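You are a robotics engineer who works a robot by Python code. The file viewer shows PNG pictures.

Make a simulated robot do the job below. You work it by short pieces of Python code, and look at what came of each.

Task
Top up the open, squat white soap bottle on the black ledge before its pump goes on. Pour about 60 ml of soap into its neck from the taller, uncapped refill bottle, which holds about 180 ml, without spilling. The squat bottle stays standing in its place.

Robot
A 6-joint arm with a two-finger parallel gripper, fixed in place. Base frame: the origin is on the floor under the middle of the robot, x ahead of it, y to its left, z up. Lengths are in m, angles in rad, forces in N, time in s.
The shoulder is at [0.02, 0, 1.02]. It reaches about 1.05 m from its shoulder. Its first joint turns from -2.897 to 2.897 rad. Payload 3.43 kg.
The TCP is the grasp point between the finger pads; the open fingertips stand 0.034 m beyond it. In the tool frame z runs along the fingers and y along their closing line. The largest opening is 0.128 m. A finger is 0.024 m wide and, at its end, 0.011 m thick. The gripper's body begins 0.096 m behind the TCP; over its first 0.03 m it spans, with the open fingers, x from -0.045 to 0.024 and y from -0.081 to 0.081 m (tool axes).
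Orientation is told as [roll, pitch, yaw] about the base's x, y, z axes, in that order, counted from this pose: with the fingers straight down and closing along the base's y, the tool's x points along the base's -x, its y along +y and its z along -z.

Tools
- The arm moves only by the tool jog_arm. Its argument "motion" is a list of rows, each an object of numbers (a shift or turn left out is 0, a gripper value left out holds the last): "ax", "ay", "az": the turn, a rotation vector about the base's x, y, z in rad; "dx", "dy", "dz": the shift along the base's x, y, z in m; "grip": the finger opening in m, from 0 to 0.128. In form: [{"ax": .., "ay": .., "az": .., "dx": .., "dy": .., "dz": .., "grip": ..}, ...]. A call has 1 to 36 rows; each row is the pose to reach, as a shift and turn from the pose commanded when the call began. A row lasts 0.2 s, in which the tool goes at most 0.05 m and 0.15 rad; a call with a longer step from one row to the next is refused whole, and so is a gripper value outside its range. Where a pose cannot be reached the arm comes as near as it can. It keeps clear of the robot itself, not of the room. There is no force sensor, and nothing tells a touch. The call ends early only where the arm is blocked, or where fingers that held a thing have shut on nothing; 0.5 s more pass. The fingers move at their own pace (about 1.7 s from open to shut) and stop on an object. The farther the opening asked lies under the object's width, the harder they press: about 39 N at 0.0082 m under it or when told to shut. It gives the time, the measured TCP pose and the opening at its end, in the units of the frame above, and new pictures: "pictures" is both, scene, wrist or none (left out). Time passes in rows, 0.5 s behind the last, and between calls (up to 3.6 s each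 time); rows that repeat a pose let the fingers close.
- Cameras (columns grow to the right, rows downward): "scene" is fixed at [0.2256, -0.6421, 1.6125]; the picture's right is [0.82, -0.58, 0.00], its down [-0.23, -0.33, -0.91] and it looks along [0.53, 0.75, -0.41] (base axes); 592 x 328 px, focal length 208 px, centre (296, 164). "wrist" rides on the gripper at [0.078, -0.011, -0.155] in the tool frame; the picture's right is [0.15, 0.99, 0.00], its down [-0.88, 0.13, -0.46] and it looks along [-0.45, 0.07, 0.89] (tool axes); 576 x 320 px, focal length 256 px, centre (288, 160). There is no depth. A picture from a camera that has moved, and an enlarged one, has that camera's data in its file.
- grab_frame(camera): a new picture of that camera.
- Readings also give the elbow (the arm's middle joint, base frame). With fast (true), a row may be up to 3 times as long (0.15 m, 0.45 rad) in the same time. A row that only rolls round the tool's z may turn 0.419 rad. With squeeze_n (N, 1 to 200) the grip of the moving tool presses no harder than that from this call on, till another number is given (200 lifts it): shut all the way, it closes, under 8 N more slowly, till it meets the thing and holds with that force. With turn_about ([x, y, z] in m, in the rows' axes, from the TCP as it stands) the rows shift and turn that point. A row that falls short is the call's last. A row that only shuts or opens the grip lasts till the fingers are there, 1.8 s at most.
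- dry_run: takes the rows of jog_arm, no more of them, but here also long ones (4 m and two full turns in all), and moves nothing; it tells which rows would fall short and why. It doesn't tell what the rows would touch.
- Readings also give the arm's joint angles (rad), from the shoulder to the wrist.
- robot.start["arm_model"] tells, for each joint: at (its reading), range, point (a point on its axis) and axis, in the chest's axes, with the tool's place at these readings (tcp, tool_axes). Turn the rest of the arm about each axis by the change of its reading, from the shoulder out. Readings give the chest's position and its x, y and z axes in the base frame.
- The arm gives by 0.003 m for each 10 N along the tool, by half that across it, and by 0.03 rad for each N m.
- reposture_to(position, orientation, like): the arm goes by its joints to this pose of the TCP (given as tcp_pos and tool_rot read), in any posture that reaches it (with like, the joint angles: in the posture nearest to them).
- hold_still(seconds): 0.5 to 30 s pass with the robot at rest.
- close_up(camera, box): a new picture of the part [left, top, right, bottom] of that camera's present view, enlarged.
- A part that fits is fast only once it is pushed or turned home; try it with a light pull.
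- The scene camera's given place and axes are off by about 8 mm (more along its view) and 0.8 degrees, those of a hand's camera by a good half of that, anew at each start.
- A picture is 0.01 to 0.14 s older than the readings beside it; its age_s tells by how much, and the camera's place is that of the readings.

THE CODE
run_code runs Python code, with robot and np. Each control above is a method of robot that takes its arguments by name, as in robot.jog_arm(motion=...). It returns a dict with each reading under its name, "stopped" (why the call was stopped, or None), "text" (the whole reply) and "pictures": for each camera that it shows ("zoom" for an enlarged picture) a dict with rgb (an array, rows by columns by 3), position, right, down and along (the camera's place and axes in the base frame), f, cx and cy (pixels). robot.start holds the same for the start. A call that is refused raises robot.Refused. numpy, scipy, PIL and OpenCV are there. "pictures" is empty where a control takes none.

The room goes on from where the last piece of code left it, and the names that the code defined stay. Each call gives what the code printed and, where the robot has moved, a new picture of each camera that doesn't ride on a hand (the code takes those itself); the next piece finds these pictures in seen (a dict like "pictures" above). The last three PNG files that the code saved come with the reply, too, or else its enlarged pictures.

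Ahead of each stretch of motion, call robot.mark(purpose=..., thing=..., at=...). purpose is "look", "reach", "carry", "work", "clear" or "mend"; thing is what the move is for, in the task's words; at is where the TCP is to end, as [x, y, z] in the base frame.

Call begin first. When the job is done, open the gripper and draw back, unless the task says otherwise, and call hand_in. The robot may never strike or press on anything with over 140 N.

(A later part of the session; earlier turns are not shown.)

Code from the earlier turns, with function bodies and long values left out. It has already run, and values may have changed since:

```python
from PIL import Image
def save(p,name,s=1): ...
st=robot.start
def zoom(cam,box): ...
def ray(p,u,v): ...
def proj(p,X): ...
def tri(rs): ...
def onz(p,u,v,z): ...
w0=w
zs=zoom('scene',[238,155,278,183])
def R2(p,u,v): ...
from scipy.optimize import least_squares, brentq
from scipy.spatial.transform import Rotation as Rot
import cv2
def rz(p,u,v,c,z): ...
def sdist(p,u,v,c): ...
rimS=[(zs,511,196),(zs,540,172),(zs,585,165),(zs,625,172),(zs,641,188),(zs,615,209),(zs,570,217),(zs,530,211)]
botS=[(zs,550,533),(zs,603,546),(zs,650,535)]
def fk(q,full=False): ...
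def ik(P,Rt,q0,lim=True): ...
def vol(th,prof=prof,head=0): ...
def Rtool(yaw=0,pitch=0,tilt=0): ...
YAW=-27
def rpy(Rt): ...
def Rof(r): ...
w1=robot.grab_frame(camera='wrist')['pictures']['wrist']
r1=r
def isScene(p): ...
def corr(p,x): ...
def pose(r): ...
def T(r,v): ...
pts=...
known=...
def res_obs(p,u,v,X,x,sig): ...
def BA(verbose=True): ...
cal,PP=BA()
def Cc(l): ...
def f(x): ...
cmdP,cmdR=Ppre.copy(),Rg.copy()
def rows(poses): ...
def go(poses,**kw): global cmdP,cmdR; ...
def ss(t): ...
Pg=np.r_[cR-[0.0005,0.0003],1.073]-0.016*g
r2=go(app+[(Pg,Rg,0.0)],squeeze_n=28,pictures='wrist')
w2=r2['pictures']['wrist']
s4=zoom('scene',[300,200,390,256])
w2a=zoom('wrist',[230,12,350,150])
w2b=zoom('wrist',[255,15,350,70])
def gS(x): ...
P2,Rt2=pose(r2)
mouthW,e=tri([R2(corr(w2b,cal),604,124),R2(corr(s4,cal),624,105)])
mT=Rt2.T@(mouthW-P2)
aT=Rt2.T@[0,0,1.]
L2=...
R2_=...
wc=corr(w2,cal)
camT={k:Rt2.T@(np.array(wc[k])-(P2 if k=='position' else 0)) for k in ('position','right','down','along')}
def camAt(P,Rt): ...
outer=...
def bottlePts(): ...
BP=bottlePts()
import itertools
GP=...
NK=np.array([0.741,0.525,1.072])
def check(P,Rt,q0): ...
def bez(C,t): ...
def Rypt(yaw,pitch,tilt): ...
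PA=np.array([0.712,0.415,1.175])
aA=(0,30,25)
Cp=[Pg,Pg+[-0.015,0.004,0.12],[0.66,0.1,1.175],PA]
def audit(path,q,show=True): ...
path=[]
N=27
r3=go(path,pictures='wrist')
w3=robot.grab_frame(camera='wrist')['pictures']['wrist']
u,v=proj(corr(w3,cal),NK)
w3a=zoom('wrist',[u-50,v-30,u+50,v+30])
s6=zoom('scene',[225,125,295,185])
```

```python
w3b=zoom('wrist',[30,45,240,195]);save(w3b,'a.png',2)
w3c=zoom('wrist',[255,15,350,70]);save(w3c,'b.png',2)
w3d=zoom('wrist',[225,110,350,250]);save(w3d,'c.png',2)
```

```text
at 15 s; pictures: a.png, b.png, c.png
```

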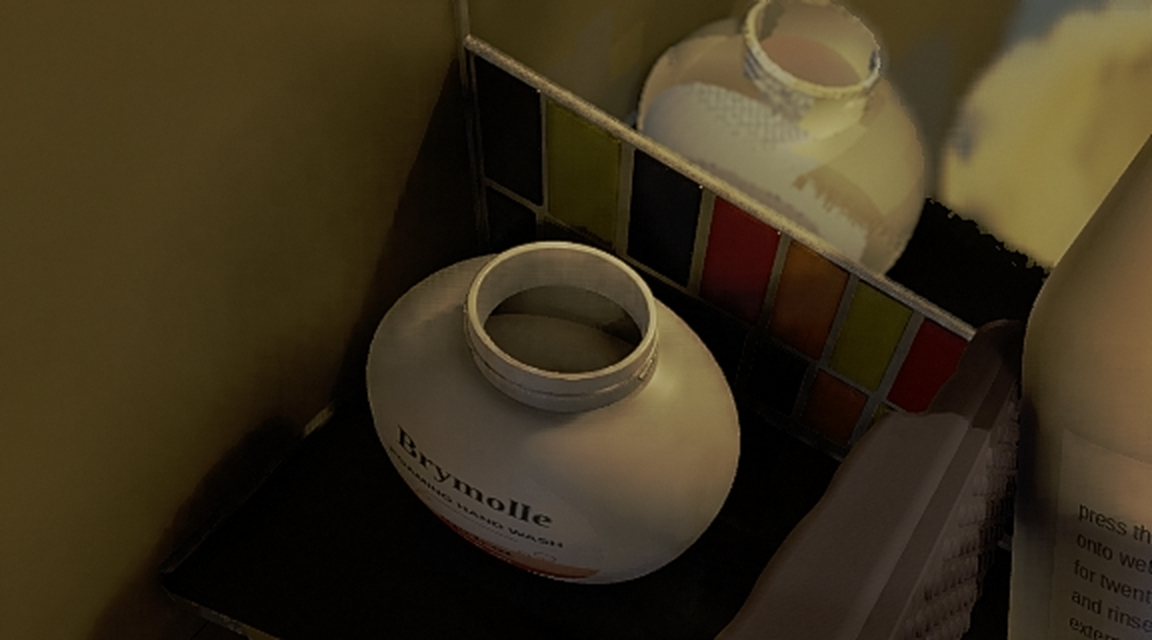

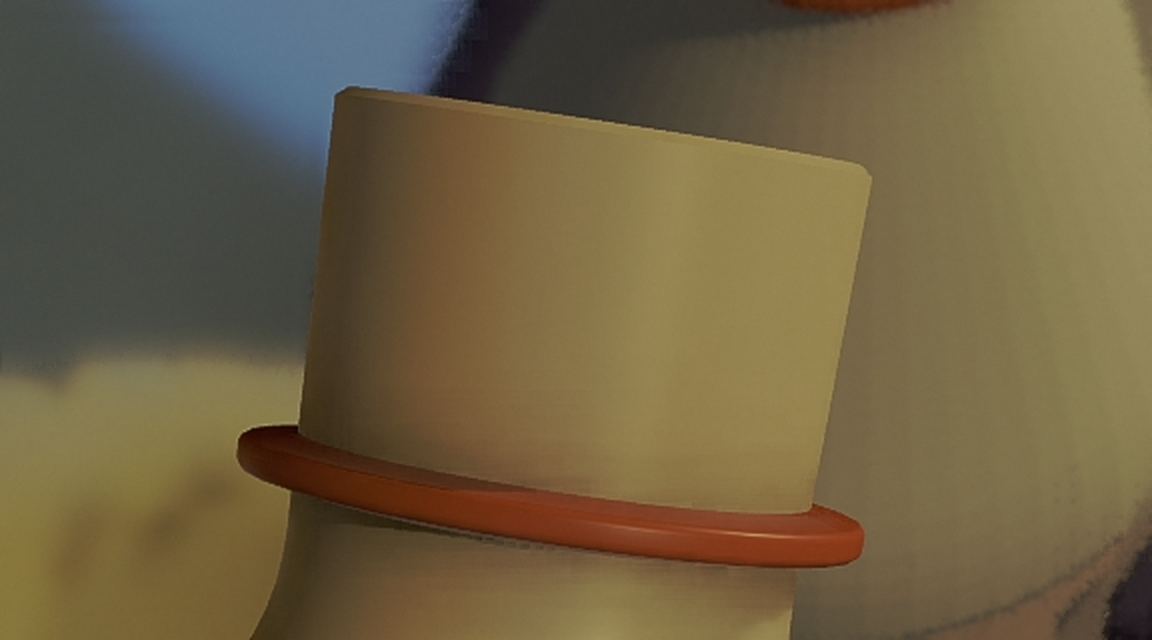

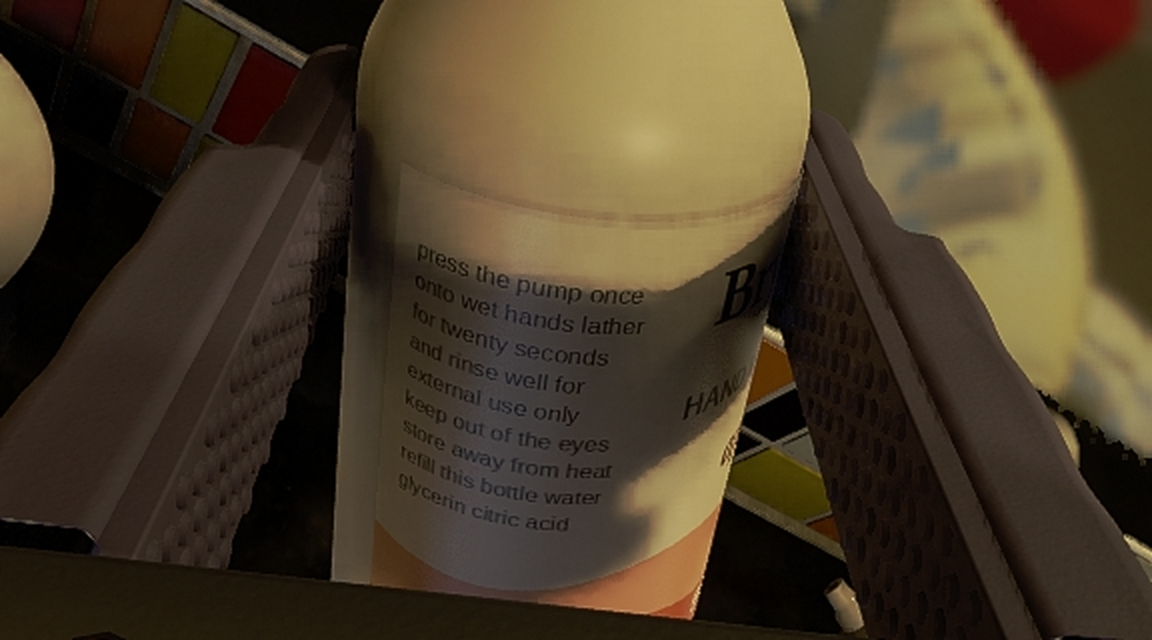

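```python
pts.update({'r4TL':[(zs,763,187),(w3b,716,196)],'r4TR':[(zs,794,208),(w3b,780,233)],'r4BR':[(zs,800,348),(w3b,757,325)],'g6TL':[(zs,829,232),(w3b,859,281)],'g6BR':[(zs,863,393),(w3b,875,391)],
'trim':[(zs,661,104),(w3b,467,39)],'lcorner':[(zs,321,492),(w3b,163,572)],'srim':[(zs,576,191),(w3a,450,214)],'mouth3':[(s6,638,192),(w3c,604,124)],'mouth2':[(s4,624,105),(w2b,604,124)]})
cal,PP=BA()
rimO=[(w3a,208,205),(w3a,232,133),(w3a,300,74),(w3a,420,47),(w3a,540,68),(w3a,640,133),(w3a,686,230),(w3a,662,310),(w3a,580,372),(w3a,470,392),(w3a,340,367),(w3a,245,298)]
rimI=[(w3a,234,205),(w3a,262,128),(w3a,340,77),(w3a,430,64),(w3a,540,87),(w3a,630,150),(w3a,665,235),(w3a,640,307),(w3a,570,358),(w3a,470,377),(w3a,350,353),(w3a,265,289)]
def gS(x):
    return np.r_[[0.5*(rz(*s,x[:2],x[2])[0]-x[3]) for s in Cc(rimS)],[rz(*s,x[:2],x[2])[0]-x[3] for s in Cc(rimO)],[rz(*s,x[:2],x[2])[0]-x[4] for s in Cc(rimI)]]
q=least_squares(gS,[0.735,0.53,1.07,0.019,0.016]);print(q.x,(q.fun*1000).round(1))
NK=q.x[:3]
```

```text
[ 0.     -0.005   0.0006  0.0004  0.0026  0.0068  0.0011 -0.0022  0.0064 -0.0004 -0.005   0.0029]
mouth [ 0.7498 -0.2335  1.152 ] [array([0., 0.]), array([-0., -0.])]
cap [ 0.7412 -0.1505  0.985 ] [array([ 0.1, -0.2]), array([0.1, 0.2])]
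oTL [ 0.8024 -0.349   1.0082] [array([ 0.1, -0.3]), array([0.1, 0.3])]
oTR [ 0.8025 -0.3899  1.0081] [array([-0. ,  0.1]), array([-0. , -0.1])]
oBR [ 0.8007 -0.391   0.9758] [array([-0.2,  0.5]), array([-0.2, -0.6])]
oBL [ 0.8022 -0.3492  0.9743] [array([ 0. , -0.1]), array([0. , 0.1])]
rTR [ 0.8014 -0.353   1.0578] [array([ 0., -0.]), array([0., 0.])]
rBR [ 0.8008 -0.3541  1.0135] [array([-0.1,  0.3]), array([-0.1, -0.3])]
kTR [ 0.8023 -0.4332  1.0573] [array([ 0.1, -0.2]), array([0.1, 0.2])]
kBL [ 0.802  -0.3919  1.0125] [array([ 0.1, -0.2]), array([0.1, 0.2])]
R2TL [ 0.7996 -0.0301  1.0585] [array([-0. , -0.2]), array([0.1, 0.2])]
R2TR [ 0.8002 -0.0723  1.0583] [array([0. , 0.4]), array([-0.2, -0.3])]
R2BL [ 0.8009 -0.0295  1.0127] [array([0. , 0.2]), array([-0.1, -0.1])]
R3TL [ 0.7994 -0.0125  1.0583] [array([0., 0.]), array([-0., -0.])]
g1BR [0.8011 0.0099 1.0124] [array([0., 0.]), array([-0., -0.])]
g2BR [0.8011 0.0194 0.9747] [array([0., 0.]), array([-0., -0.])]
stick [0.7258 0.1226 0.9729] [array([ 0.2, -0.4]), array([-0. , -0.5])]
stick2 [0.7498 0.0829 0.9736] [array([-0.1,  0.2]), array([0. , 0.2])]
tile [ 0.6892 -0.0612  0.9307] [array([-0.2,  0.2]), array([-0. ,  0.3])]
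drain [0.4172 0.248  0.7259] [array([-0.1,  0.1]), array([-0. ,  0.1])]
r4TL [0.8045 0.5364 1.0531] [array([ 0.1, -0.1]), array([-0.1,  0.1])]
r4TR [0.8051 0.5188 1.0525] [array([ 0., -0.]), array([-0.,  0.])]
r4BR [0.8039 0.5184 1.0085] [array([ 0.1, -0.1]), array([-0.1,  0.1])]
g6TL [0.8038 0.4956 1.0536] [array([-0.1,  0.1]), array([ 0.1, -0.1])]
g6BR [0.8036 0.4802 1.0091] [array([ 0., -0.]), array([-0.,  0.])]
trim [0.8041 0.6001 1.0578] [array([ 0.1, -0.1]), array([-0. ,  0.1])]
lcorner [0.686  0.6015 0.9624] [array([-0.2,  0. ]), array([ 0.1, -0.1])]
srim [0.7481 0.5407 1.0647] [array([ 0., -0.]), array([-0.,  0.])]
mouth3 [0.7645 0.4506 1.2281] [array([-0. ,  0.1]), array([ 0. , -0.1])]
mouth2 [ 0.7499 -0.2313  1.1527] [array([-0. , -0.5]), array([0.2, 0.3])]
[array([ 0.1, -0.4]), array([ 0. , -0.1]), array([ 0. , -0.5]), array([-0.2,  0.7]), array([-0. ,  0.7]), array([-0.3,  0.4]), array([0.3, 0.4]), array([ 0. , -1.9]), array([0.5, 0.4]), array([-0.5, -0.5])]
[0.748  0.5401 1.065  0.018  0.0163] [ 0.1  0.3  0.2 -0.2  0.1  0.2  0.2 -0.1  0.1 -0.1 -0.  -0.   0.   0.   0.1 -0.  -0.2 -0.3 -0.   0.  -0.   0.   0.  -0.1 -0.2 -0.   0.1  0.1  0.  -0.   0.1
  0. ]
at 15 s; pictures: none, as the robot has not moved
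```

```python
def key(p): return tuple(np.round(p['position'],3))
def corrP(p,c):
    M=np.array([p['right'],p['down'],p['along']]).T
    M2=M@Rot.from_rotvec(c[3:]).as_matrix()
    q={k:p[k] for k in ('f','cx','cy')};q['position']=np.array(p['position'])+M@c[:3];q['right'],q['down'],q['along']=M2.T
    return q
views=[w0,w1,w2,w3]
def vid(p):
    d=[np.linalg.norm(np.array(p['position'])-v['position'])+0.1*np.linalg.norm(np.array(p['right'])-v['right']) for v in views]
    return int(np.argmin(d)) if min(d)<0.002 else None
def corr(p,x):
    if isScene(p): return corrP(p,x[:6])
    i=vid(p);c=x[6:12].copy()
    if i is not None and len(x)>=18+6*i: c=c+x[12+6*i:18+6*i]
    return corrP(p,c)
top=['rTR','kTR','R2TL','R2TR','R3TL','r4TL','r4TR','g6TL'];mid=['rBR','kBL','R2BL','g1BR','r4BR','g6BR']
def BA():
    names=list(pts);nc=12+6*len(views)
    X0=np.concatenate([tri([R2(*o) for o in pts[n]])[0] for n in names])
    pri=np.r_[[.006,.006,.012,.01,.01,.01,.003,.003,.006,.006,.006,.006],[.0006,.0006,.0006,.002,.002,.002]*len(views)]
    def f(x):
        c=x[:nc];out=[c/pri];P={n:x[nc+3*i:nc+3+3*i] for i,n in enumerate(names)}
        cache={}
        def ro(p,u,v,X,sig):
            if id(p) not in cache: cache[id(p)]=corr(p,c)
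            q=cache[id(p)];d=(X-q['position'])@q['along'];return (proj(q,X)-[u/2,v/2])/q['f']*d/sig
        for n in names:
            for o in pts[n]: out.append(ro(*o,P[n],0.002 if n=='drain' else 0.0005))
        for k in known: out.append(ro(*k,0.001))
        for L in (top,mid):
            z=np.array([P[n][2] for n in L]);out.append((z-z.mean())/0.0006)
        A=np.array([P[n] for n in top+mid]);out.append((A[:,0]-np.polyval(np.polyfit(A[:,1],A[:,0],1),A[:,1]))/0.0007)
        return np.concatenate(out)
    s=least_squares(f,np.r_[np.zeros(nc),X0],loss='soft_l1',max_nfev=25)
    return s.x[:nc],{n:s.x[nc+3*i:nc+3+3*i] for i,n in enumerate(names)}
cal,PP=BA();print(cal.reshape(-1,6))
for n in top+mid+['trim','lcorner','srim','mouth','mouth2','mouth3']: print(n,PP[n])
q=least_squares(gS,[0.735,0.53,1.07,0.019,0.016]);print(q.x);NK=q.x[:3]
P3,Rt3=pose(r3)
print(Rt2.T@(PP['mouth2']-P2),Rt3.T@(PP['mouth3']-P3))
```

```text
[[ 0.0027 -0.0024 -0.0006  0.004  -0.0004  0.0077]
 [ 0.0026 -0.0016  0.0047  0.     -0.008   0.0025]
 [-0.     -0.0001  0.      0.0004 -0.0001 -0.0005]
 [-0.0005 -0.0001  0.0001  0.0001 -0.0013  0.0009]
 [ 0.0001  0.0002  0.0001 -0.0004  0.0002  0.0001]
 [ 0.0004 -0.0001 -0.0002 -0.0001  0.0006 -0.0002]]
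rTR [ 0.8017 -0.3527  1.0574]
kTR [ 0.8022 -0.4329  1.0572]
R2TL [ 0.8014 -0.0278  1.0575]
R2TR [ 0.8016 -0.0707  1.0576]
R3TL [ 0.8014 -0.0099  1.0574]
r4TL [0.8017 0.535  1.0572]
r4TR [0.802  0.5173 1.0569]
g6TL [0.8015 0.4946 1.0572]
rBR [ 0.8014 -0.3536  1.0128]
kBL [ 0.802  -0.3915  1.0123]
R2BL [ 0.8017 -0.0276  1.0123]
g1BR [0.8017 0.0121 1.0121]
r4BR [0.8015 0.5174 1.0124]
g6BR [0.8015 0.4795 1.0125]
trim [0.8011 0.5982 1.0622]
lcorner [0.6838 0.5999 0.9669]
srim [0.7458 0.5393 1.0687]
mouth [ 0.7499 -0.2336  1.1522]
mouth2 [ 0.7492 -0.2321  1.1531]
mouth3 [0.7626 0.4496 1.2309]
[0.7458 0.5387 1.0689 0.0179 0.0161]
[ 0.0806 -0.0006  0.0145] [ 0.0835 -0.0001  0.0151]
at 15 s; pictures: none, as the robot has not moved
```

```python
P0,Rt0=pose(st)
M0=np.array([w0['right'],w0['down'],w0['along']]).T
nomR=Rt0.T@M0;nomP=Rt0.T@(w0['position']-P0);print(nomP,nomR.T)
def poseC(p):
    M=np.array([p['right'],p['down'],p['along']]).T;Rt=Rot.from_matrix(M@nomR.T).as_matrix();return p['position']-Rt@nomP,Rt
for r_,w_ in ((r1,w1),(r2,w2),(r2,w2b),(r3,r3['pictures']['wrist']),(r3,w3),(r3,w3c)):
    a,b=poseC(w_);c,d=pose(r_);print((a-c)*1000,np.degrees(Rot.from_matrix(b@d.T).as_rotvec()),vid(w_))
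P3,Rt3=poseC(w3c);print('vs cmd',(P3-cmdP)*1000,np.degrees(Rot.from_matrix(Rt3@cmdR.T).as_rotvec()))
s7=zoom('scene',[245,138,280,178]);save(s7,'a.png',2)
```

```text
[ 0.0751 -0.0122 -0.1557] [[ 0.1458  0.9894  0.0011]
 [-0.8798  0.1302 -0.4572]
 [-0.4525  0.0658  0.8892]]
[-0.861  -1.4382  3.1999] [-0.0468 -0.1699  0.0167] 1
[ 0.0968 -0.529   3.5702] [-0.0226 -0.1124 -0.0683] 2
[ 0.0968 -0.529   3.5702] [-0.0226 -0.1124 -0.0683] 2
[4.3225 1.62   3.803 ] [ 0.0337 -0.0365  0.2364] 3
[4.3225 1.62   3.803 ] [ 0.0337 -0.0365  0.2364] 3
[4.3225 1.62   3.803 ] [ 0.0337 -0.0365  0.2364] 3
vs cmd [4.0225 0.82   1.803 ] [-0.0412 -0.0665  0.0865]
at 15 s; pictures: a.png
```

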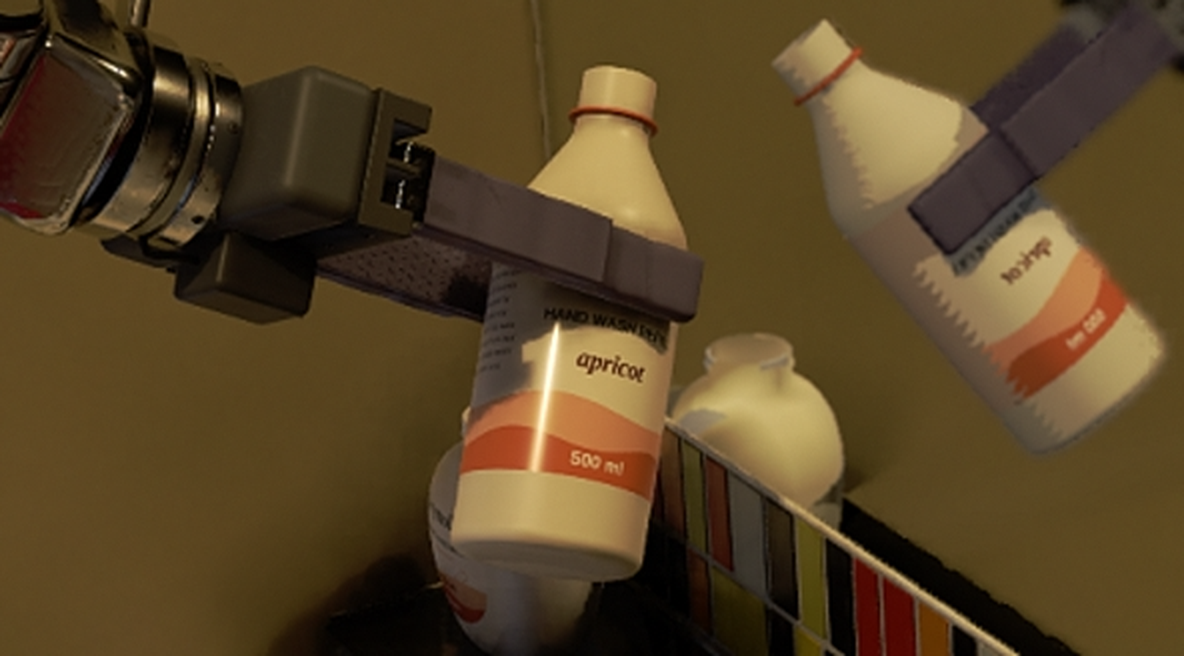

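```python
nomP=np.array([0.078,-0.011,-0.155])
nomR=Rot.from_matrix([pose(r_)[1].T@np.array([w_['right'],w_['down'],w_['along']]).T for r_,w_ in ((st,w0),(r1,w1),(r2,w2),(r3,w3))]).mean().as_matrix()
def inTool(p):
    q=dict(position=nomP,right=nomR[:,0],down=nomR[:,1],along=nomR[:,2],f=p['f'],cx=p['cx'],cy=p['cy']);return corrP(q,cal[6:12])
camT={k:v for k,v in inTool(w3).items() if k in('position','right','down','along')}
def ldist(o,d,m,a):
    n=np.cross(d,a);return abs((m-o)@n)/np.linalg.norm(n)
body=[(w3d,350,230),(w3d,342,400),(w3d,332,575),(w3d,779,270),(w3d,743,420),(w3d,700,595)]
neck=[(w3c,335,98),(w3c,299,422),(w3c,872,177),(w3c,815,500)]
bodyS=[(s7,489,290),(s7,451,535),(s7,677,335),(s7,643,560)];neckS=[(s7,583,75),(s7,657,87)]
def fb(x):
    m=x[:3];a=np.array([1,x[3],x[4]]);a/=np.linalg.norm(a)
    out=[ldist(*R2(inTool(p),u,v),m,a)-0.0337 for p,u,v in body]+[ldist(*R2(inTool(p),u,v),m,a)-x[5] for p,u,v in neck]
    o,d=R2(inTool(w3c),604,124);out+=list(np.cross(m-o,d))
    out+=[0.3*(ldist(*R2(corr(p,cal),u,v),cmdP+cmdR@m+[x[6],0,0],cmdR@a)-rr) for L,rr in((bodyS,0.0337),(neckS,x[5])) for p,u,v in L]
    out.append(0.1*x[6]);out.append(x[5]-0.0134)
    return np.array(out)
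q=least_squares(fb,[0.08,0,0.015,0,0,0.0134,0]);print(q.x,(q.fun*1000).round(2))
mT=q.x[:3];aT=np.array([1,q.x[3],q.x[4]]);aT/=np.linalg.norm(aT)
# squat body: ellipse sections, semi-axes a(z) along y, k*a(z) along x
from scipy.interpolate import CubicSpline
silS=[(zs,508,235),(zs,484,260),(zs,469,292),(zs,464,330),(zs,467,380),(zs,480,435),(zs,500,480),(zs,525,515),(zs,652,225),(zs,685,255),(zs,707,298),(zs,717,360),(zs,714,420),(zs,700,475),(zs,682,512)]
silW=[(w3b,490,256),(w3b,440,271),(w3b,395,303),(w3b,373,342),(w3b,367,380),(w3b,378,428),(w3b,405,480),(w3b,440,525),(w3b,480,558),(w3b,530,577),(w3b,585,583),(w3b,640,576),(w3b,690,546),(w3b,724,500),(w3b,740,440),(w3b,730,385),(w3b,700,338),(w3b,660,302)]
zk_=np.array([0.0,0.015,0.035,0.055,0.07,0.08,0.087]);ZS=0.9675;zg_=np.linspace(0,0.087,120)
RS=[R2(*s) for s in Cc(silS+silW)];RB=[R2(*s) for s in Cc(botS)]
def er(o,d,z,k): X=o+np.outer((ZS+z-o[2])/d[2],d)-NK;return np.hypot(X[:,0]/k,X[:,1])
def fs(x):
    cs=CubicSpline(zk_,x[:7]);a=cs(zg_)
    return np.r_[[np.min(er(o,d,zg_,x[7])-a) for o,d in RS],[0.3*(er(o,d,np.array([0.001]),x[7])[0]-a[1]) for o,d in RB],1e-7*cs(zk_[:-1]+0.001,3)]
qs=least_squares(fs,[0.028,0.036,0.041,0.042,0.04,0.033,0.024,0.8]);print(qs.x,(qs.fun*1000).round(1))
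csS=CubicSpline(zk_,qs.x[:7]);kS=qs.x[7]
def level(o,d,wall=0.0015):
    z=np.linspace(0.0,0.085,851);e=er(o,d,z,kS)-(csS(z)-wall);i=np.where(e>0)[0];return z[i.max()]
def volS(h,wall=0.0015):
    z=np.linspace(0.003,h,200);return np.trapezoid(np.pi*(csS(z)-wall)*(kS*csS(z)-wall),z)*1e6
lv=[level(*R2(*s)) for s in Cc([(w3a,270,233),(w3a,340,229),(w3a,420,237),(w3a,500,256),(w3a,570,281),(w3a,630,311)])];print(lv,volS(np.mean(lv)),[(h,round(volS(h))) for h in (0.03,0.04,0.05,0.06,0.07,0.087)])
```

```text
[ 0.0805 -0.0002  0.0144 -0.0079 -0.0056  0.0133  0.0021] [-0.03 -0.08  0.17 -0.03  0.07  0.03 -0.07 -0.02 -0.07  0.03  0.08 -0.   -0.    0.23 -0.01  0.17  0.14  0.09  0.08  0.21 -0.08]
[0.0233 0.0359 0.0405 0.0417 0.0384 0.0314 0.0233 0.8255] [-1.3 -0.4 -0.4 -0.3  0.4 -0.2 -0.8  0.5  0.9  0.6 -0.4 -0.5 -1.3 -2.3 -0.5  0.6  0.2  0.1  0.   0.2 -0.  -0.2 -0.   1.2  1.   0.6  1.   0.5  0.6  0.3  0.1
 -0.1 -0.1  0.3  0.5 -0.1  0.2  0.2 -0.1 -0.2 -0.1 -0.1]
[np.float64(0.043300000000000005), np.float64(0.0431), np.float64(0.0425), np.float64(0.041800000000000004), np.float64(0.0413), np.float64(0.0407)] 128.99532728480258 [(0.03, 81), (0.04, 120), (0.05, 161), (0.06, 203), (0.07, 241), (0.087, 283)]
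at 15 s; pictures: none, as the robot has not moved
```

```python
BP=bottlePts()
Rup=Rtool(0,0,0);Rup=Rot.align_vectors([[0,0,1]],[Rup@aT])[0].as_matrix()@Rup
lipT=mT+0.0130*(Rup.T@[0,1,0])
def Rp(th): return Rot.from_euler('x',-th,degrees=True).as_matrix()@Rup
def pourPose(th,lip): Rt=Rp(th);return np.array(lip)-Rt@lipT,Rt
from scipy.spatial import cKDTree
an=np.linspace(0,2*np.pi,120)
SQ=np.concatenate([np.c_[NK[0]+kS*csS(z)*np.cos(an),NK[1]+csS(z)*np.sin(an),0*an+ZS+z] for z in np.linspace(0,0.087,60)]+[np.c_[NK[0]+.0185*np.cos(an),NK[1]+.0185*np.sin(an),0*an+NK[2]-z] for z in np.linspace(0,0.014,8)])
kd=cKDTree(SQ)
FP=np.array(list(itertools.product([-.012,0,.012],[-.05,-.034],np.linspace(-.096,.034,27))))
def clr(P,Rt): return kd.query(np.r_[BP,FP]@Rt.T+P)[0].min()
from scipy.spatial.transform import Slerp
lip0=cmdP+cmdR@lipT;lip1=NK+[0,-0.003,0.018];TH=75
sl=Slerp([0,1],Rot.from_matrix([cmdR,Rp(TH)]))
path=[]
for t in np.linspace(0,1,17)[1:]:
    u=ss(t);Rt=sl(u).as_matrix();l=bez([lip0,lip1+[0,-0.005,0.07],lip1],u);path.append((l-Rt@lipT,Rt))
audit(path,r3['joint angles']);print([round(clr(*p)*1000) for p in path])
print(robot.dry_run(motion=rows(path))['text'])
H=0.184
outer2=np.array([[0,.0133],[.0225,.0133],[.025,.0143],[.048,.0283],[.051,.030],[.056,.0321],[.062,.0333],[.068,.0337],[.178,.0337],[.181,.032]])
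prof=np.c_[H-outer2[::-1,0],outer2[::-1,1]-0.0013]
print([(t,round(vol(t,prof)),round(vol(t,prof,0.002))) for t in np.arange(84,95,1.0)])
```

```text
[0.712 0.416 1.174] step 0.002 0.01 [-0.72  0.51  0.    1.28  2.1  -0.73  0.87] e 0.0000 maxx 0.773 maxy 0.502 minz 1.065
[0.712 0.419 1.17 ] step 0.005 0.03 [-0.73  0.52  0.    1.29  2.06 -0.73  0.88] e 0.0000 maxx 0.772 maxy 0.506 minz 1.062
[0.713 0.422 1.164] step 0.007 0.05 [-0.74  0.53  0.    1.3   2.   -0.74  0.9 ] e 0.0000 maxx 0.771 maxy 0.512 minz 1.057
[0.714 0.427 1.157] step 0.009 0.06 [-0.75  0.55  0.    1.31  1.92 -0.75  0.93] e 0.0000 maxx 0.770 maxy 0.523 minz 1.051
[0.715 0.432 1.148] step 0.010 0.08 [-0.76  0.57  0.    1.32  1.83 -0.76  0.96] e 0.0000 maxx 0.768 maxy 0.535 minz 1.045
[0.717 0.437 1.139] step 0.010 0.08 [-0.77  0.59  0.    1.34  1.73 -0.77  0.99] e 0.0000 maxx 0.768 maxy 0.546 minz 1.039
[0.718 0.442 1.13 ] step 0.010 0.09 [-0.78  0.61  0.    1.35  1.63 -0.79  1.01] e 0.0000 maxx 0.769 maxy 0.557 minz 1.033
[0.72  0.446 1.121] step 0.010 0.09 [-0.79  0.63  0.    1.37  1.53 -0.81  1.03] e 0.0000 maxx 0.771 maxy 0.565 minz 1.029
[0.722 0.449 1.112] step 0.009 0.09 [-0.79  0.66  0.    1.38  1.43 -0.84  1.05] e 0.0000 maxx 0.772 maxy 0.572 minz 1.025
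[0.724 0.451 1.104] step 0.009 0.09 [-0.8   0.68  0.    1.4   1.34 -0.86  1.06] e 0.0000 maxx 0.774 maxy 0.575 minz 1.022
[0.726 0.453 1.097] step 0.008 0.08 [-0.79  0.7   0.    1.41  1.26 -0.89  1.07] e 0.0000 maxx 0.775 maxy 0.577 minz 1.017
[0.727 0.454 1.091] step 0.007 0.08 [-0.79  0.72  0.    1.43  1.18 -0.91  1.08] e 0.0000 maxx 0.777 maxy 0.577 minz 1.007
[0.729 0.454 1.086] step 0.005 0.06 [-0.79  0.73  0.    1.44  1.12 -0.94  1.08] e 0.0000 maxx 0.778 maxy 0.576 minz 0.999
[0.73  0.455 1.082] step 0.004 0.05 [-0.79  0.74  0.    1.45  1.08 -0.95  1.08] e 0.0000 maxx 0.779 maxy 0.575 minz 0.993
[0.731 0.455 1.079] step 0.003 0.03 [-0.78  0.75  0.    1.45  1.05 -0.96  1.07] e 0.0000 maxx 0.779 maxy 0.574 minz 0.990
[0.731 0.455 1.078] step 0.001 0.01 [-0.78  0.75  0.    1.46  1.04 -0.97  1.07] e 0.0000 maxx 0.780 maxy 0.573 minz 0.988
[90, 85, 79, 72, 63, 53, 44, 38, 33, 27, 22, 19, 18, 15, 11, 10]
every row is in reach
[(np.float64(84.0), 225, 244), (np.float64(85.0), 207, 226), (np.float64(86.0), 189, 208), (np.float64(87.0), 172, 191), (np.float64(88.0), 154, 173), (np.float64(89.0), 137, 156), (np.float64(90.0), 120, 138), (np.float64(91.0), 104, 122), (np.float64(92.0), 89, 106), (np.float64(93.0), 74, 90), (np.float64(94.0), 60, 75)]
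at 15 s; pictures: scene
```

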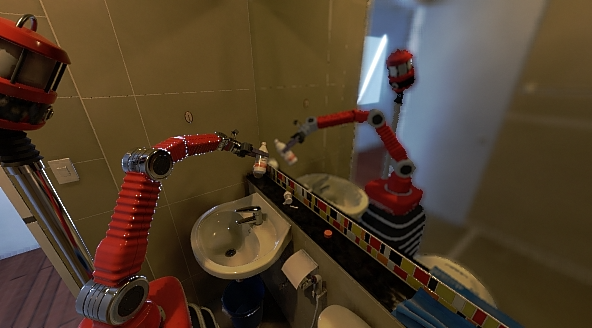

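```python
path=[]
for t in np.linspace(0,1,17)[1:]:
    u=ss(t);Rt=sl(u).as_matrix();l=bez([lip0,lip1+[0,-0.018,0.06],lip1],u);path.append((l-Rt@lipT,Rt))
robot.mark(purpose='work',thing='pour soap from the refill bottle into the squat bottle',at=path[-1][0].tolist())
r4=go(path)
curTH,curLip=TH,lip1.copy()
def look():
    w=robot.grab_frame(camera='wrist')['pictures']['wrist'];save(w,'a.png',2)
    z=zoom('wrist',[215,0,350,75]);save(z,'b.png',2)
    s=zoom('scene',[235,148,290,182]);save(s,'c.png',2)
    return w,z,s
w4,w4a,s8=look()
```

```text
t 19.1 stopped None P [0.7322 0.4554 1.0779] err mm [ 1.248   0.6575 -0.3112] deg [0.0176 0.07   0.0544] gap 0.0663 [-0.78, 0.749, 0.0, 1.452, 1.037, -0.96, 1.073]
at 19 s; pictures: scene, a.png, b.png, c.png
```

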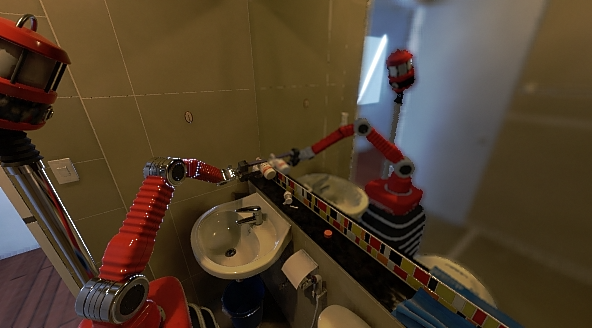

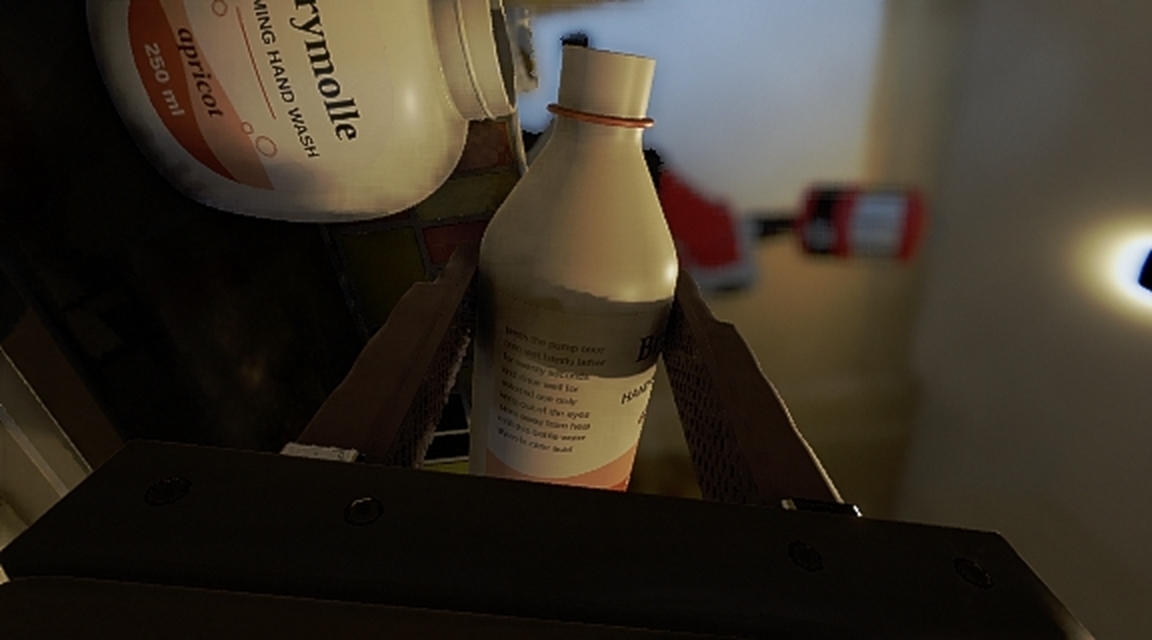

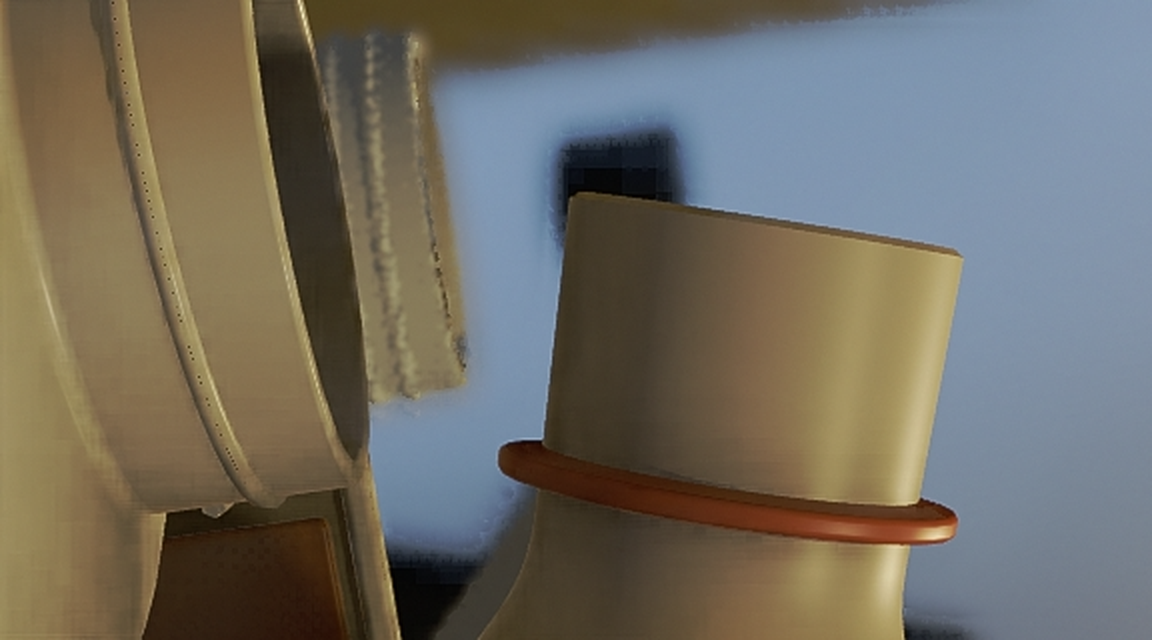

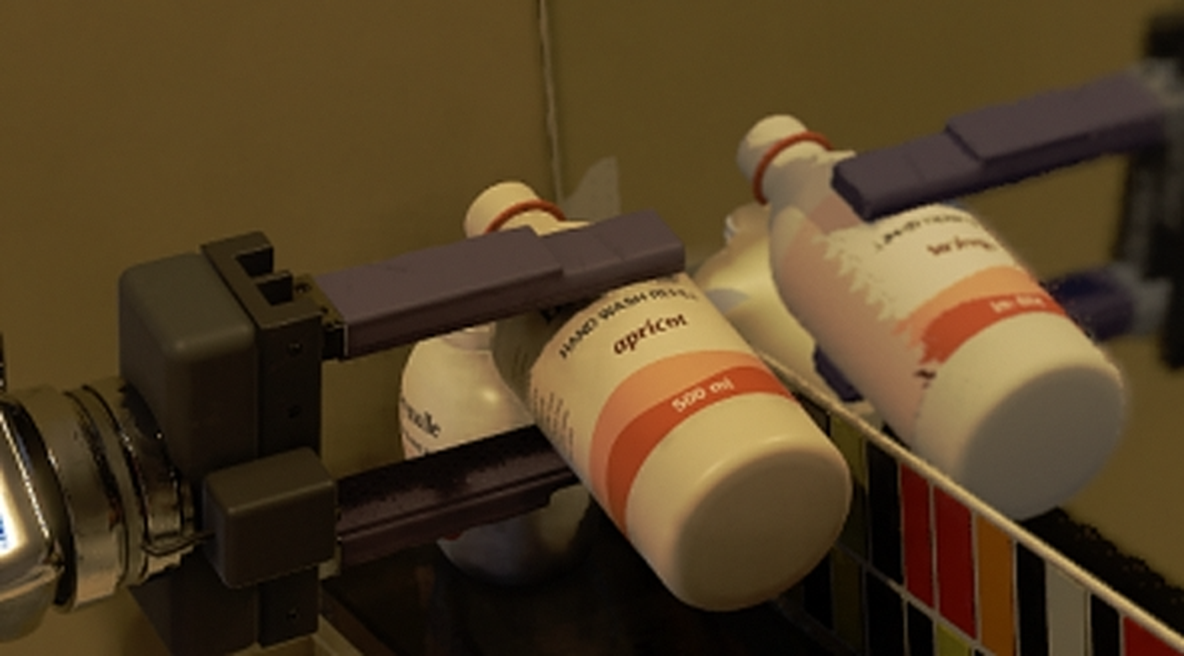

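```python
def camZ(p,P=None,Rt=None):
    c=camAt(cmdP if P is None else P,cmdR if Rt is None else Rt);c.update(f=p['f'],cx=p['cx'],cy=p['cy']);return c
def overlay(p,c,sets,name):
    im=cv2.resize(p['rgb'].astype(np.uint8),None,fx=2,fy=2,interpolation=cv2.INTER_CUBIC)
    for X,col in sets:
        for u,v in proj(c,X)*2:
            if abs(u)<5000 and abs(v)<5000: cv2.circle(im,(int(round(u)),int(round(v))),1,col,-1)
    Image.fromarray(im).save(name)
rimP=NK+0.0179*np.c_[np.cos(an),np.sin(an),0*an]
e1=np.cross(aT,[0,0,1.]);e1/=np.linalg.norm(e1);e2=np.cross(aT,e1)
def ringT(d,r): return mT-aT*d+r*(np.outer(np.cos(an),e1)+np.outer(np.sin(an),e2))
mr=np.r_[ringT(0,.0133),ringT(.018,.0163),ringT(.18,.0337)]@cmdR.T+cmdP
drop=curLip-np.outer(np.linspace(0,curLip[2]-NK[2],15),[0,0,1])
overlay(w4a,camZ(w4a),[(rimP,(0,255,0)),(mr,(0,255,255)),(drop,(255,0,0))],'a.png')
overlay(s8,corr(s8,cal),[(rimP,(0,255,0)),(mr,(0,255,255)),(drop,(255,0,0))],'b.png')
overlay(w4,camZ(w4),[(SQ[::5],(0,255,0)),(np.array([PP[k] for k in ('r4TR','r4BR','g6TL','g6BR')]),(255,0,0))],'c.png')
```

```text
at 19 s; pictures: a.png, b.png, c.png
```

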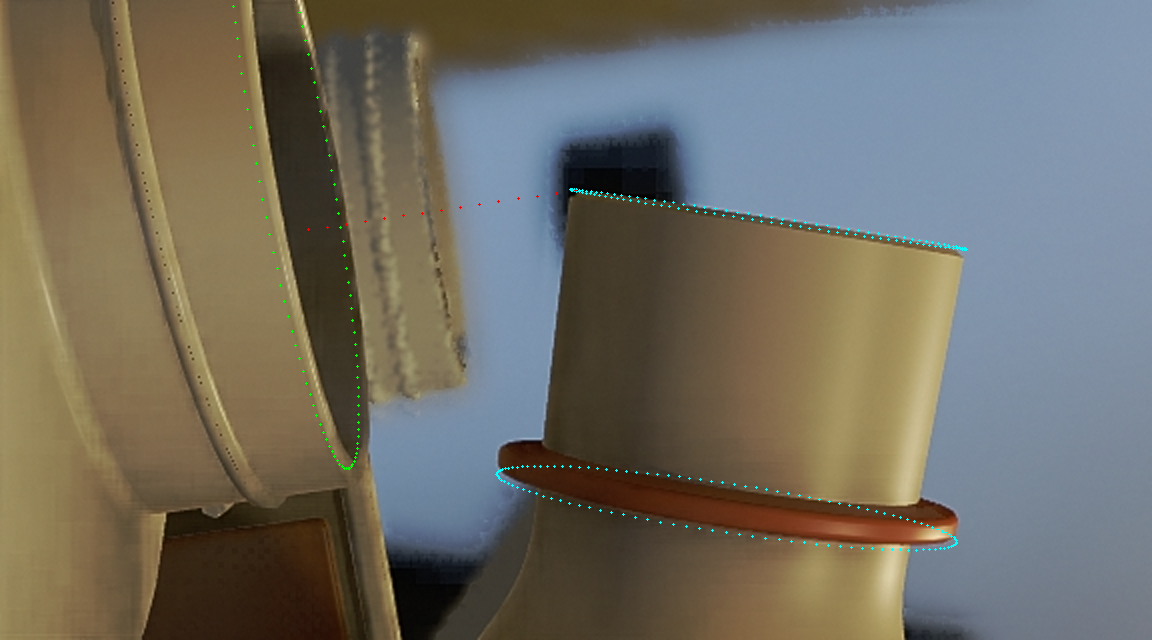

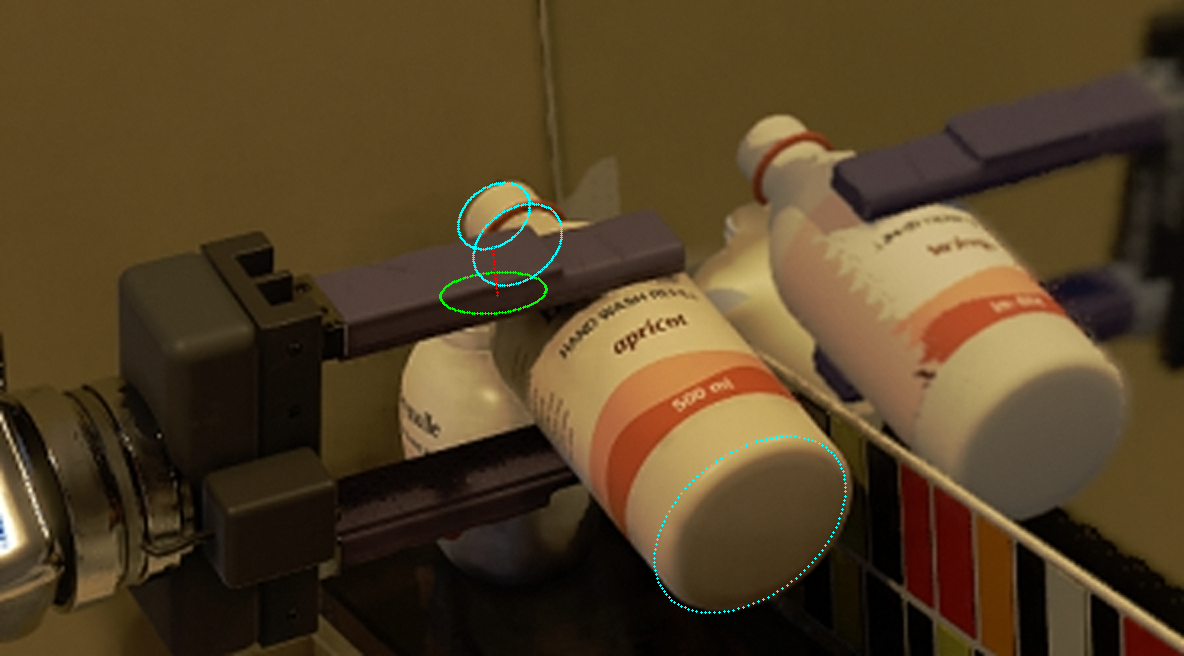

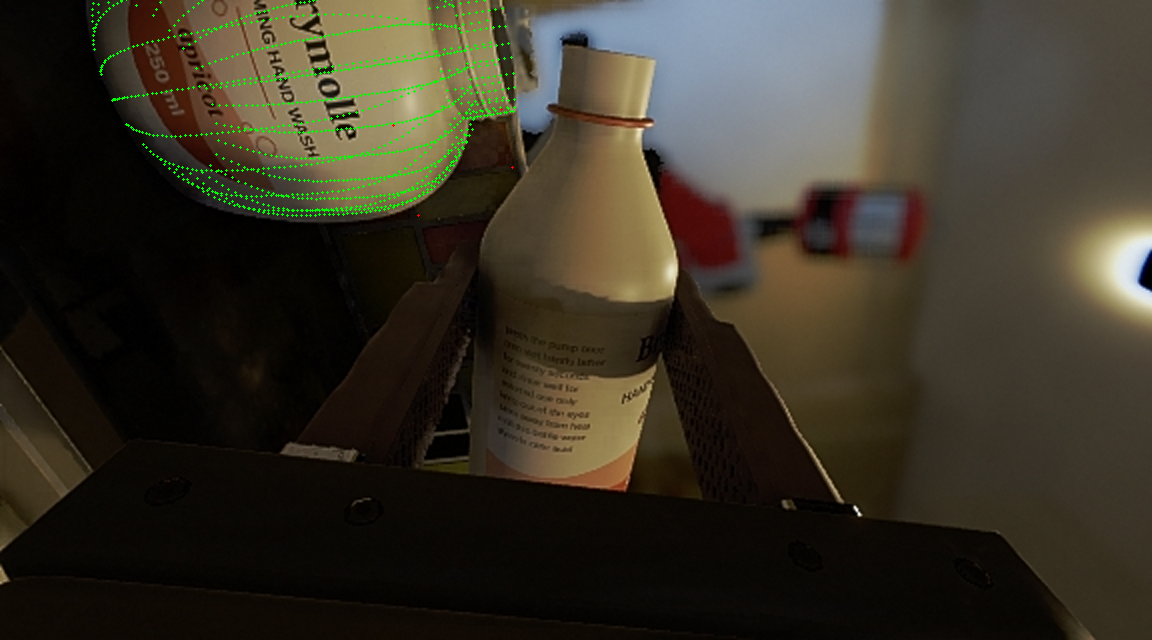

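```python
def tiltTo(th,h,n,hold=0,dy=-0.003):
    global curTH,curLip
    l1=NK+[-0.0015,dy,h];ps=[pourPose(curTH+(th-curTH)*t,curLip+(l1-curLip)*t) for t in np.linspace(0,1,n+1)[1:]]
    r=go(ps+[ps[-1]]*hold);curTH,curLip=th,l1;return r
def stream():
    z=zoom('wrist',[215,0,350,75]);a=z['rgb'].astype(int)[60:125,258:276]
    return z,int(((a[...,0]>a[...,2]+10)&(a[...,0]>45)).sum())
print(stream()[1]);log=[]
for th,h,n in [(79,0.016,4),(82,0.014,3),(85,0.012,4)]:
    r=tiltTo(th,h,n);z,c=stream();log.append((r['time'],th,z));print(th,c)
    if c>8: break
save(z,'b.png',2)
```

```text
0
t 20.3 stopped None P [0.7289 0.4547 1.0809] err mm [-0.552   0.3687 -0.9788] deg [0.1788 0.0937 0.1634] gap 0.0663 [-0.782, 0.737, 0.0, 1.463, 1.042, -0.958, 1.0]
79 0
t 21.1 stopped None P [0.7306 0.4551 1.0845] err mm [1.148  0.817  0.3593] deg [0.0856 0.2821 0.1833] gap 0.0663 [-0.784, 0.735, 0.0, 1.461, 1.045, -0.958, 0.941]
82 0
t 22.3 stopped None P [0.7284 0.4556 1.0881] err mm [-1.052   1.1421  1.7007] deg [ 0.1615 -0.1556  0.124 ] gap 0.0663 [-0.782, 0.733, 0.0, 1.459, 1.042, -0.96, 0.89]
85 0
at 22 s; pictures: scene, b.png
```

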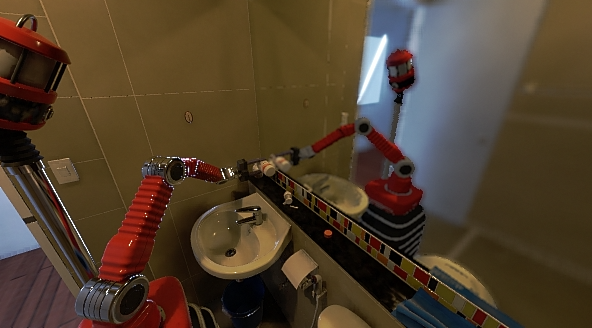

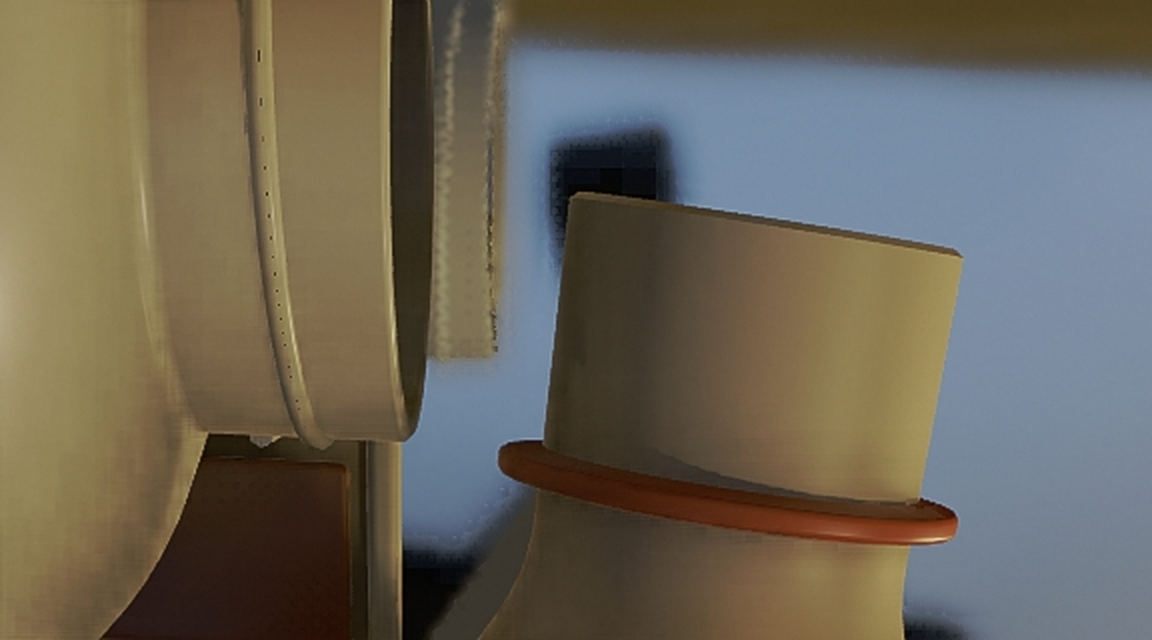

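```python
for th in (86.2,87.1,88.0,88.9):
    r=tiltTo(th,0.0115,3);z,c=stream();log.append((r['time'],th,z));print(th,c)
    if c>8: break
save(z,'b.png',2)
def sheet(L,name):
    ims=[]
    for t,th,z in L:
        im=cv2.resize(z['rgb'][20:180,180:340].astype(np.uint8),None,fx=2,fy=2,interpolation=cv2.INTER_CUBIC)
        cv2.putText(im,'%.1fs %.1f'%(t,th),(120,20),0,0.6,(255,255,255),1);ims.append(im)
    while len(ims)%4: ims.append(ims[0]*0)
    Image.fromarray(np.vstack([np.hstack(ims[i:i+4]) for i in range(0,len(ims),4)])).save(name)
sheet(log[3:],'c.png')
```

```text
t 23.9 stopped None P [0.7283 0.4557 1.0886] err mm [-1.152   1.1098  1.0008] deg [-0.0137 -0.1484  0.0701] gap 0.0663 [-0.784, 0.733, 0.0, 1.459, 1.042, -0.96, 0.866]
86.2 76
at 24 s; pictures: scene, b.png, c.png
```

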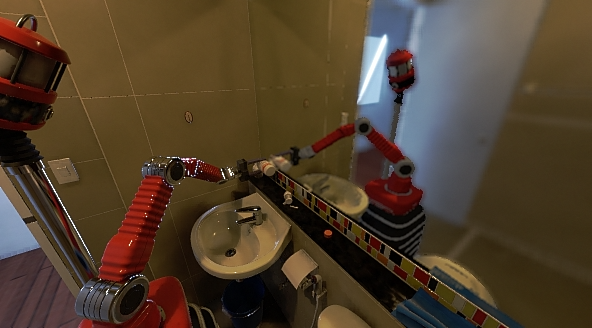

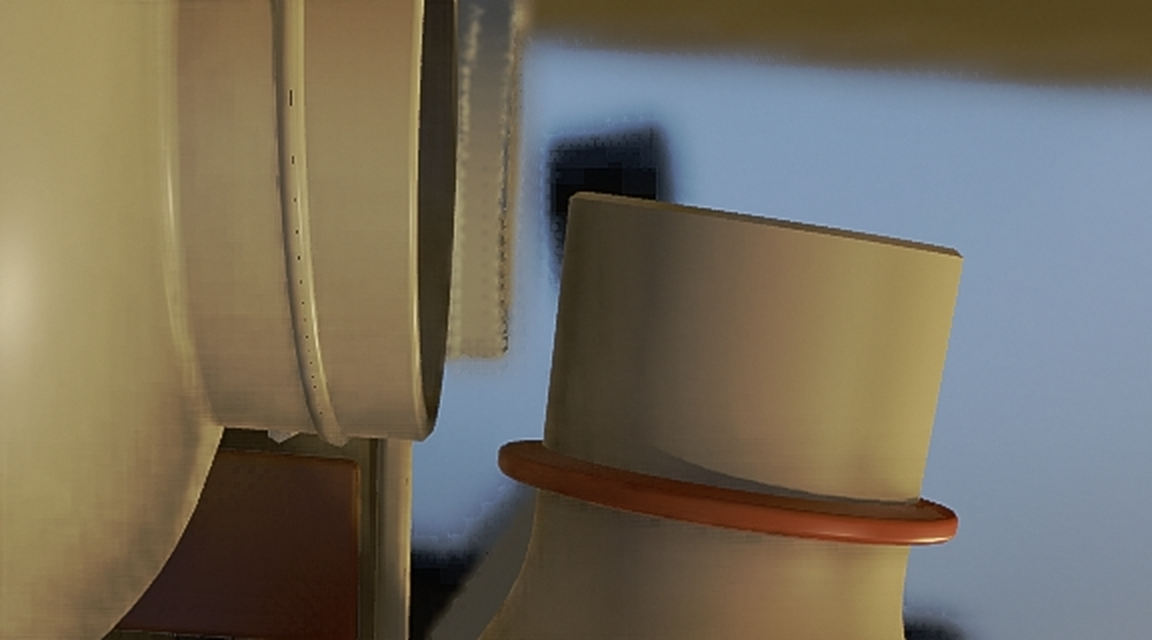

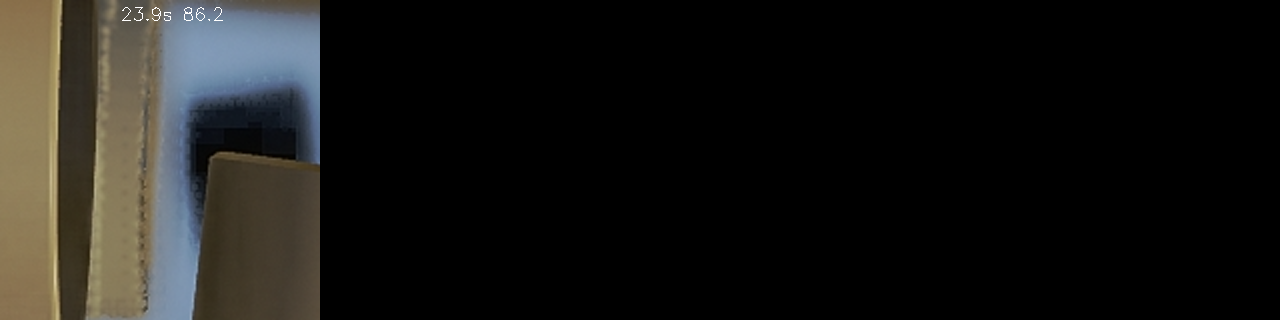

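```python
def stream():
    z=zoom('wrist',[215,0,350,75]);a=z['rgb'].astype(int)[50:120,268:279]
    return z,int(((a[...,0]>a[...,2]+10)&(a[...,0]>40)).sum())
for th in (87.1,88.0,88.9):
    r=tiltTo(th,0.0115,3);z,c=stream();log.append((r['time'],th,z));print(th,c)
    if c>8: break
save(z,'b.png',2);sheet(log[3:],'c.png')
```

```text
t 25.1 stopped None P [0.7299 0.4547 1.0886] err mm [ 0.448  -0.0128 -0.2721] deg [-0.0298 -0.029   0.1364] gap 0.0663 [-0.782, 0.73, 0.0, 1.457, 1.047, -0.956, 0.845]
87.1 0
t 26.2 stopped None P [0.7305 0.4544 1.0898] err mm [ 1.048  -0.4553 -0.343 ] deg [-0.2187 -0.0803  0.0772] gap 0.0663 [-0.784, 0.73, 0.0, 1.456, 1.049, -0.956, 0.822]
88.0 0
t 27.1 stopped None P [0.7292 0.4543 1.0925] err mm [-0.252  -0.7178  1.0886] deg [ 0.2805 -0.0205  0.0798] gap 0.0663 [-0.782, 0.726, 0.0, 1.456, 1.051, -0.955, 0.812]
88.9 197
at 27 s; pictures: scene, b.png, c.png
```

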